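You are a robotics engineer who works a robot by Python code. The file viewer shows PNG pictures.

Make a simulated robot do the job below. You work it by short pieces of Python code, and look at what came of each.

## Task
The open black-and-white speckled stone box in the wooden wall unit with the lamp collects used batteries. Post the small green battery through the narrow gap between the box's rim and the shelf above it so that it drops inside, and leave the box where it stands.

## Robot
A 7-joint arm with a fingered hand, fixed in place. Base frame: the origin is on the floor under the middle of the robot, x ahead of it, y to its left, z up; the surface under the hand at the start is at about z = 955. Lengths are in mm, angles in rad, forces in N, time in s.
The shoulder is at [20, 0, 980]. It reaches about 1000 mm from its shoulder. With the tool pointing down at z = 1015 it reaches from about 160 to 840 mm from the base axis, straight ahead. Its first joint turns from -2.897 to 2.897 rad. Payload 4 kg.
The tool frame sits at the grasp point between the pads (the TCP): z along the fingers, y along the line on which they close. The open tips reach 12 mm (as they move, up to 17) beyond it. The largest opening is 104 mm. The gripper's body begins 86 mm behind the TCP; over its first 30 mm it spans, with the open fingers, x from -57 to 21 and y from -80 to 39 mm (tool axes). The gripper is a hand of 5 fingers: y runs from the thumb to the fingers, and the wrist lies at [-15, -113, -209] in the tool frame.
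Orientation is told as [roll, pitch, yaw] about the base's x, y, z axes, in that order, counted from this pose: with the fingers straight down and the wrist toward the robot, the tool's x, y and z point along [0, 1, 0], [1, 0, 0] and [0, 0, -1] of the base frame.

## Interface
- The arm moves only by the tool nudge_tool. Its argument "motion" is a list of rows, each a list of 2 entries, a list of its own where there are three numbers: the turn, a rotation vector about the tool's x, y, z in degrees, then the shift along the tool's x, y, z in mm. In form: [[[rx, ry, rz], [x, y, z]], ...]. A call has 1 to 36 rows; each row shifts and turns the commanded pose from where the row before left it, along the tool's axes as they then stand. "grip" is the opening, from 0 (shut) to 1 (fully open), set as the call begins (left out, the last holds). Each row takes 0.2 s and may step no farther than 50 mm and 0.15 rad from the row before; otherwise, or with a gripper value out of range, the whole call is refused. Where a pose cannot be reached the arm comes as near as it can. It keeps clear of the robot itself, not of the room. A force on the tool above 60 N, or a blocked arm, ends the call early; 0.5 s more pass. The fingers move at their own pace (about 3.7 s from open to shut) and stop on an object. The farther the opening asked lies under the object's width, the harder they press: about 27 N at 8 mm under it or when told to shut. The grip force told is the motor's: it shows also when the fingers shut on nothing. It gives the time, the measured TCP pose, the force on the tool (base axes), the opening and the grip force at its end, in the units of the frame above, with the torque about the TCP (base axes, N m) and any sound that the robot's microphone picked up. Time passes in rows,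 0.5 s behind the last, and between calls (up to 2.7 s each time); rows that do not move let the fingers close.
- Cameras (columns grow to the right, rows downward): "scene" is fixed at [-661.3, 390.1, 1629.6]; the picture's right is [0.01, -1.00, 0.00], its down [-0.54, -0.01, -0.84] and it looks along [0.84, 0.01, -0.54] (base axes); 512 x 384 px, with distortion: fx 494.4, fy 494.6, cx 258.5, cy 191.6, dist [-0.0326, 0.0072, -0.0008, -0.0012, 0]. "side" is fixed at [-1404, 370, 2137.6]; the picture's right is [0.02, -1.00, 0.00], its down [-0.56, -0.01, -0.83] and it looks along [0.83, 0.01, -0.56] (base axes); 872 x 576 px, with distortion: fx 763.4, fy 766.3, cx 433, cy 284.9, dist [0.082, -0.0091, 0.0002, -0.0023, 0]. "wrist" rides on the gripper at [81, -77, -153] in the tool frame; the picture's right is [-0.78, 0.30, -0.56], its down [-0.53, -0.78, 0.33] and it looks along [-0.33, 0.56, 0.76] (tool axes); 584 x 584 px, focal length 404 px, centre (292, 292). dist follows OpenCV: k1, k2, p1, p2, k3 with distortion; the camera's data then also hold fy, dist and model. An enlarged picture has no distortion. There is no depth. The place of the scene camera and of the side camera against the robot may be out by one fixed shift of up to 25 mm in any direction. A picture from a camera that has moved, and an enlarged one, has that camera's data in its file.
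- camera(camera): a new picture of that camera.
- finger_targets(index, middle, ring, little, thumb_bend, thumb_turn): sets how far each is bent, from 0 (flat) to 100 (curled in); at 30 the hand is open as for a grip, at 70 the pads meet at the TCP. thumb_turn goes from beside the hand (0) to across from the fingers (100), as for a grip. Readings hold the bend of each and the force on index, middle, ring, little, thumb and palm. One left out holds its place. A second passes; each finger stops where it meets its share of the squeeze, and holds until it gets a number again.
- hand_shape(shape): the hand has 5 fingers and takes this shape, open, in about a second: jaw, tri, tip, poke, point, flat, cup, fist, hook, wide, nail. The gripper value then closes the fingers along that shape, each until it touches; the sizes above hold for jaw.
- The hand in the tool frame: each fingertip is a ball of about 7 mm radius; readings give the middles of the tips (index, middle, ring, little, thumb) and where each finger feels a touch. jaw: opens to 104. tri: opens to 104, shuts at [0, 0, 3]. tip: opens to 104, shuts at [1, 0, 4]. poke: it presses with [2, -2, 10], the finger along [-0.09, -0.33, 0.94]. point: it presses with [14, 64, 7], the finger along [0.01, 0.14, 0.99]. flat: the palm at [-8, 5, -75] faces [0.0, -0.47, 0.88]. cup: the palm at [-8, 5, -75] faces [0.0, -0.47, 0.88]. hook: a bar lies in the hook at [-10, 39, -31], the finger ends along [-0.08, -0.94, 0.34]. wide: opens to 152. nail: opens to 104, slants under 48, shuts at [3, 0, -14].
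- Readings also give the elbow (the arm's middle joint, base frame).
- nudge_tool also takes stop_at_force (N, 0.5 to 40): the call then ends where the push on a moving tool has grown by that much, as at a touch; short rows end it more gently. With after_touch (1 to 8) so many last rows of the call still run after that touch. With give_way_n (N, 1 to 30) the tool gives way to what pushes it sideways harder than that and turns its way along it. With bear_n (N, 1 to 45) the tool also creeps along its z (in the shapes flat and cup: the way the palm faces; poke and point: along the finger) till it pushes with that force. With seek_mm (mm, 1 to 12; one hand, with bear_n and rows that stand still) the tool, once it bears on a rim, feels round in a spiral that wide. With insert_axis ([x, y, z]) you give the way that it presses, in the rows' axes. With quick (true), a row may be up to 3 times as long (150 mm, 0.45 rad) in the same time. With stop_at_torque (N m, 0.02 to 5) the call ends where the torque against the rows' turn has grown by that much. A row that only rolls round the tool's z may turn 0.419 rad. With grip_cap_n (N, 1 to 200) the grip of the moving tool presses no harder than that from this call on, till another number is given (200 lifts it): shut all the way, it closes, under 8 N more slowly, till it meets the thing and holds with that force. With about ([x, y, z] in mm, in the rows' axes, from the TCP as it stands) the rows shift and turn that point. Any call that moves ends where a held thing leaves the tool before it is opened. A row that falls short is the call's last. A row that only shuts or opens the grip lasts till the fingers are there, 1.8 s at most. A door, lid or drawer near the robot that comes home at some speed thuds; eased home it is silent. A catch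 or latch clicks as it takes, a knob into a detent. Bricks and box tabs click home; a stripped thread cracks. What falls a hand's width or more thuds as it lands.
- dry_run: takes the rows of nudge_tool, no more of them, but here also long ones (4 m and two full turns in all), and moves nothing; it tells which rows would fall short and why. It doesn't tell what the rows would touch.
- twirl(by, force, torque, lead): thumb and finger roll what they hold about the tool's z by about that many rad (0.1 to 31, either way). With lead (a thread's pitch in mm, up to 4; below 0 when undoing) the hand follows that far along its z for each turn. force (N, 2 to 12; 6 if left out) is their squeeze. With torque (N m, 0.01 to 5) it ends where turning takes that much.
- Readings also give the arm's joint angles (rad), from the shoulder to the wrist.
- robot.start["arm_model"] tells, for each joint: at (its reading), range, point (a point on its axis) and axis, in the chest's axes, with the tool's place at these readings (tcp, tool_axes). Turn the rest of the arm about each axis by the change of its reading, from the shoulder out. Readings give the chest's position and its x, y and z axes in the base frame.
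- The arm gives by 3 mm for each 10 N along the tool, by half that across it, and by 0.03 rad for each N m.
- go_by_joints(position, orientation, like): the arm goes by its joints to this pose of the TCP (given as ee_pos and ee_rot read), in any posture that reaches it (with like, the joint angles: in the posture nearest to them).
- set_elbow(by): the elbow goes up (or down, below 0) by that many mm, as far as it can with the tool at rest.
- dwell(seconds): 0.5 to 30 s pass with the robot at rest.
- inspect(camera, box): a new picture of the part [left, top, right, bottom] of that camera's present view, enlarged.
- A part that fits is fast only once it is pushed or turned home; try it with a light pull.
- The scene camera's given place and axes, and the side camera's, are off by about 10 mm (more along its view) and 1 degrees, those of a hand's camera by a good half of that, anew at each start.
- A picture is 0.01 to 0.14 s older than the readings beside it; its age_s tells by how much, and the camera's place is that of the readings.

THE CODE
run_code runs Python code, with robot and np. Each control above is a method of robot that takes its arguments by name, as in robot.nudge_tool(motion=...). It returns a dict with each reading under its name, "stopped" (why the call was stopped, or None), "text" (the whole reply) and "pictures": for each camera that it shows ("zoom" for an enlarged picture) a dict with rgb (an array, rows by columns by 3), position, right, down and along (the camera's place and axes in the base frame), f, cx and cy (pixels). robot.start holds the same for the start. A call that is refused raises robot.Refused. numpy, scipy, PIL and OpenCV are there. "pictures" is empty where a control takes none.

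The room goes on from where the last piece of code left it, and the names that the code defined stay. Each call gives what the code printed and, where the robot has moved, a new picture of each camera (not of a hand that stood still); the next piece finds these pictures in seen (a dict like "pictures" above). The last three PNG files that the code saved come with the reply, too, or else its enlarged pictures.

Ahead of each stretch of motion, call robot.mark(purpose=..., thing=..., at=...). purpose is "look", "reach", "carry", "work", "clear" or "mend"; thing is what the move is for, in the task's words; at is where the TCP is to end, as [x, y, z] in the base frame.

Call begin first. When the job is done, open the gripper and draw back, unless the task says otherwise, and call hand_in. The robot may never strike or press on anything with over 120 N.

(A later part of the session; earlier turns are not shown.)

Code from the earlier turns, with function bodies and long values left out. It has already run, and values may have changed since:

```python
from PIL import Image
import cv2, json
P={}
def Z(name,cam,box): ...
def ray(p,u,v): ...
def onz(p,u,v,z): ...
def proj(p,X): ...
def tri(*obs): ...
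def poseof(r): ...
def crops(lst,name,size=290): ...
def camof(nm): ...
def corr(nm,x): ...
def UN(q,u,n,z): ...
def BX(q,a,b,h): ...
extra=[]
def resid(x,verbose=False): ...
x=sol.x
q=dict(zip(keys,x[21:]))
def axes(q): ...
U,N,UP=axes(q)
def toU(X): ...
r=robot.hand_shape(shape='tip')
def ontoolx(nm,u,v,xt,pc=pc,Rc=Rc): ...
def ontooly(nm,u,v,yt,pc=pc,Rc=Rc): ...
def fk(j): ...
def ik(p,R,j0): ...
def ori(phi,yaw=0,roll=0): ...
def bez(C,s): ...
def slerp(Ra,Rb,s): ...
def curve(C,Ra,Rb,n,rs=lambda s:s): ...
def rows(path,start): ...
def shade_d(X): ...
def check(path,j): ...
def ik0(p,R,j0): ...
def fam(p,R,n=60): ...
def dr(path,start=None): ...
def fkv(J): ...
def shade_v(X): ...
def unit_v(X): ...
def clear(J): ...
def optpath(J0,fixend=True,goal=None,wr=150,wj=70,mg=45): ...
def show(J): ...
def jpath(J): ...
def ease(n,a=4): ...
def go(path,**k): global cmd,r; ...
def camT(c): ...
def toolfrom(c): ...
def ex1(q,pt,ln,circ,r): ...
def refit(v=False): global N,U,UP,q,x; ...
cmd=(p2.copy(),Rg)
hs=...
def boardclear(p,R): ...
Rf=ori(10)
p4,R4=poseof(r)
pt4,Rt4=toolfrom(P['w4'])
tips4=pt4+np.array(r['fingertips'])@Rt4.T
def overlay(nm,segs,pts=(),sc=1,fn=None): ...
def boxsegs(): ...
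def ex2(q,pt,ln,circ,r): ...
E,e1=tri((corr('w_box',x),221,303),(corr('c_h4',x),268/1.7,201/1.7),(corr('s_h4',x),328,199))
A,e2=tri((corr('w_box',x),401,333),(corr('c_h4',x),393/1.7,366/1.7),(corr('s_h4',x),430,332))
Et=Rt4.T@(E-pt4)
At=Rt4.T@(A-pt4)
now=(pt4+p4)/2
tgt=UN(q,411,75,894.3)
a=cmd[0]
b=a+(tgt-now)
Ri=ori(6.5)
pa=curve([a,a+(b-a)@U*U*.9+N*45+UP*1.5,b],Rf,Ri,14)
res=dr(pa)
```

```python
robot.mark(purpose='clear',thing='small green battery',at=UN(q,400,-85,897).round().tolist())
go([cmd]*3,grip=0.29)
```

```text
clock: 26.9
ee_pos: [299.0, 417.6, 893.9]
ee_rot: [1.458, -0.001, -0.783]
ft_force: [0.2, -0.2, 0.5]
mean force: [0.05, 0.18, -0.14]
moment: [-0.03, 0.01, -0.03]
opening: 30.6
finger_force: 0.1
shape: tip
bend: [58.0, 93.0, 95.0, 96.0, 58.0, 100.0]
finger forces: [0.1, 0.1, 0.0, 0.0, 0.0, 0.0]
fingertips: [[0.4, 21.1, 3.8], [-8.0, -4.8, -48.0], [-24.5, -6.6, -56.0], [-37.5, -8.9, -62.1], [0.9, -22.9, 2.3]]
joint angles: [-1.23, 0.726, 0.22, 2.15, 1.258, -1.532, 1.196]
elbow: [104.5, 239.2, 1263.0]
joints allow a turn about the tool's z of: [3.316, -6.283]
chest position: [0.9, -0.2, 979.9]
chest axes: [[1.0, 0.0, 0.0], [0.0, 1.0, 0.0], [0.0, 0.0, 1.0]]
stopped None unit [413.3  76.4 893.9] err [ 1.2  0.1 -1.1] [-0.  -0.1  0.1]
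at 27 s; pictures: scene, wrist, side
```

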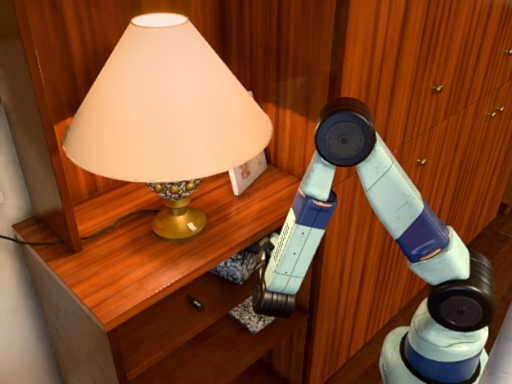

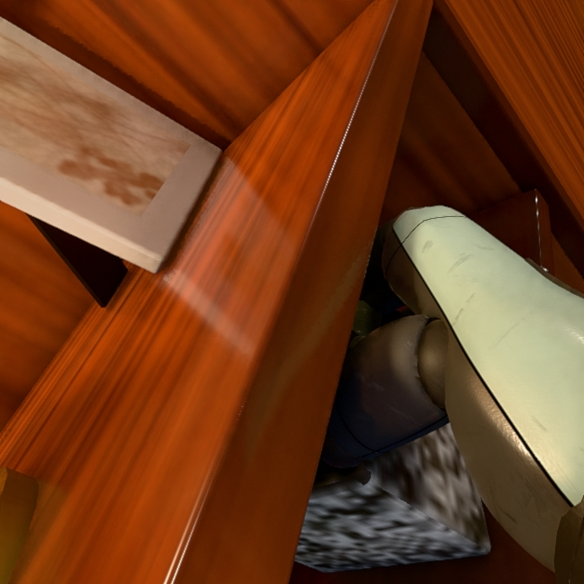

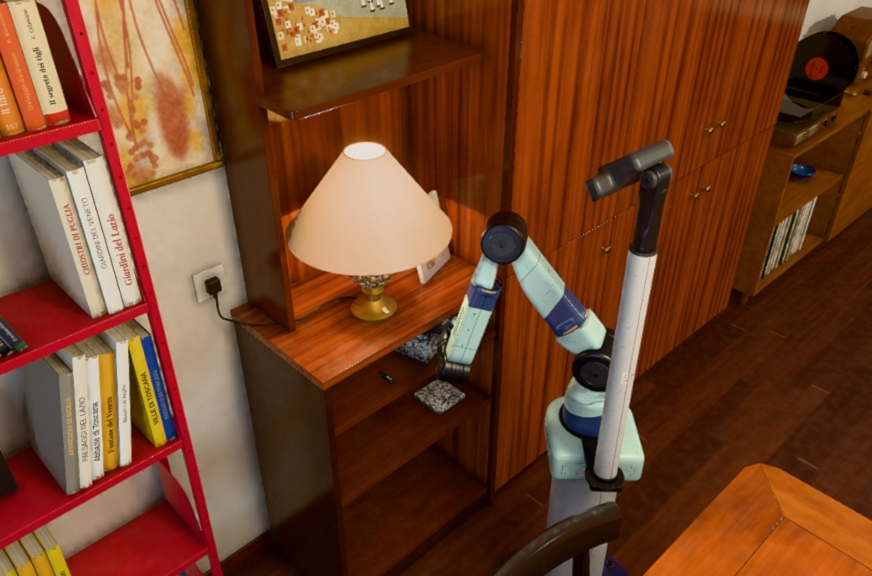

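```python
a=cmd[0];b=a-N*165-U*45
pa=curve([a,a-N*100,b],Ri,Ri,13)
res=dr(pa);print(res);assert res.startswith('every')
robot.mark(purpose='clear',thing='stone box',at=b.round().tolist())
go(pa,grip=1.0)
Z('s_end','side',[330,280,510,420]);Z('c_end','scene',[130,200,330,350]);Z('w_end','wrist',[90,220,390,520])
```

```text
every row is in reach
clock: 30.0
ee_pos: [150.0, 333.0, 894.4]
ee_rot: [1.458, -0.001, -0.783]
ft_force: [-0.3, -1.0, -0.1]
moment: [0.01, 0.02, 0.01]
opening: 97.0
finger_force: 0.0
shape: tip
bend: [31.0, 93.0, 95.0, 96.0, 33.0, 97.0]
finger forces: [0.0, 0.1, 0.1, 0.1, 0.0, 0.0]
fingertips: [[-0.8, 56.7, 3.1], [-8.0, -4.8, -48.0], [-24.5, -6.6, -56.0], [-37.0, -7.7, -62.2], [0.8, -58.9, 1.7]]
joint angles: [-1.557, 0.71, 0.387, 2.347, 1.7, -1.745, 1.421]
elbow: [23.6, 247.2, 1267.6]
joints allow a turn about the tool's z of: [1.745, -1.745]
chest position: [0.9, -0.2, 979.9]
chest axes: [[1.0, 0.0, 0.0], [0.0, 1.0, 0.0], [0.0, 0.0, 1.0]]
stopped None unit [367.8 -88.7 894.4] err [ 0.7  0.3 -0.6] [-0.  -0.1  0.1]
at 33 s; pictures: scene, wrist, side, 084_zoom.png, 085_zoom.png, 086_zoom.png
```

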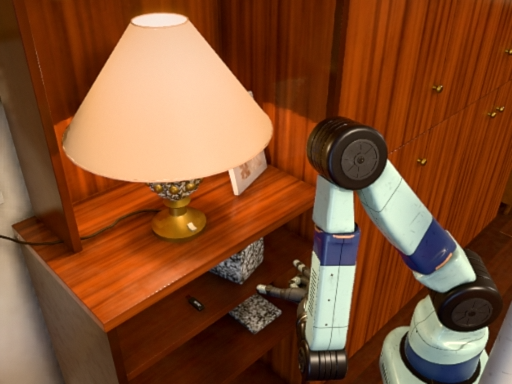

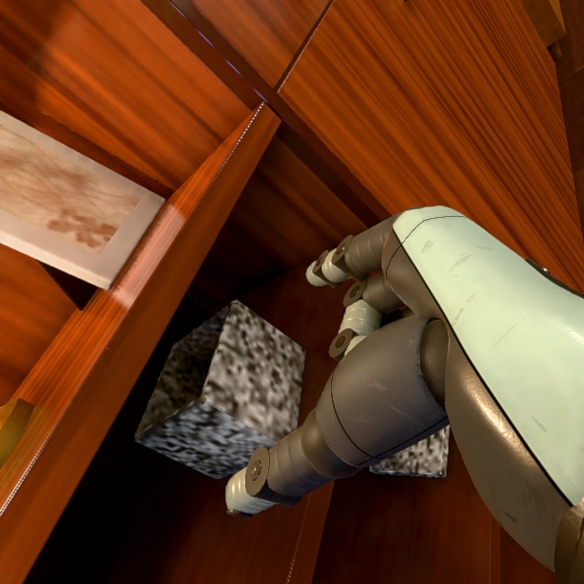

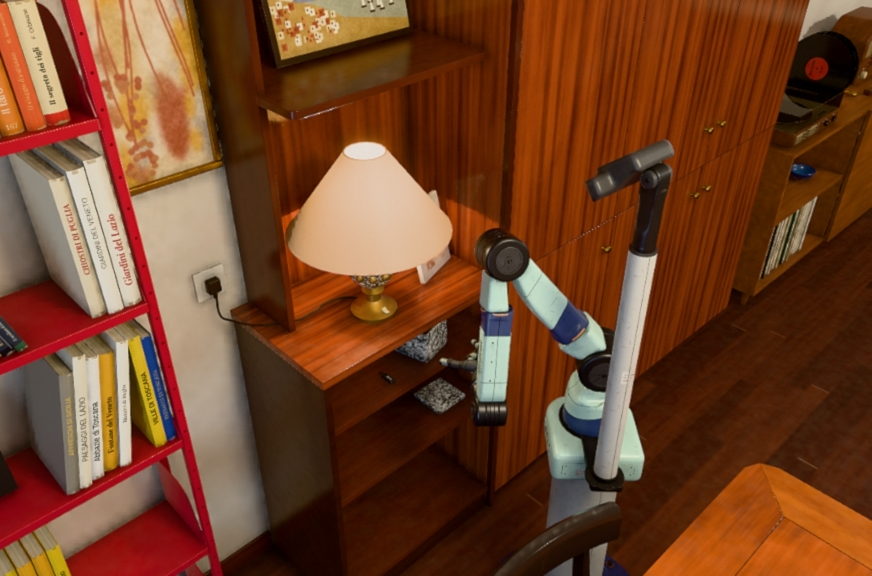

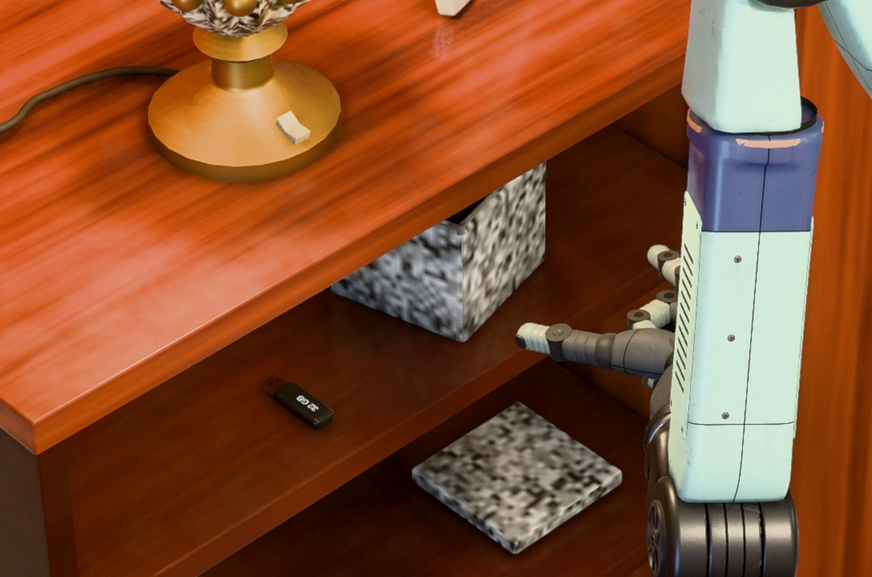

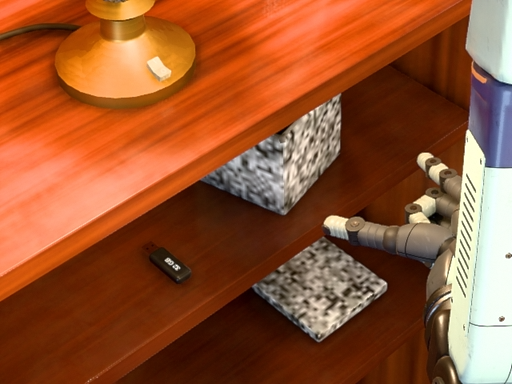

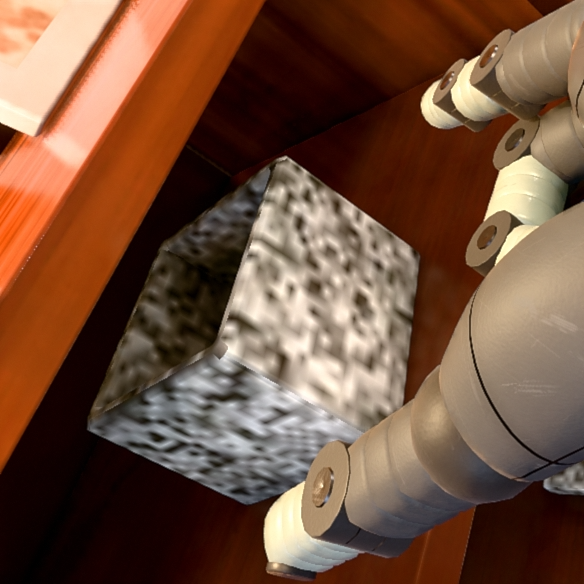

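Request:
hand_in()

```text
Handed in.
```

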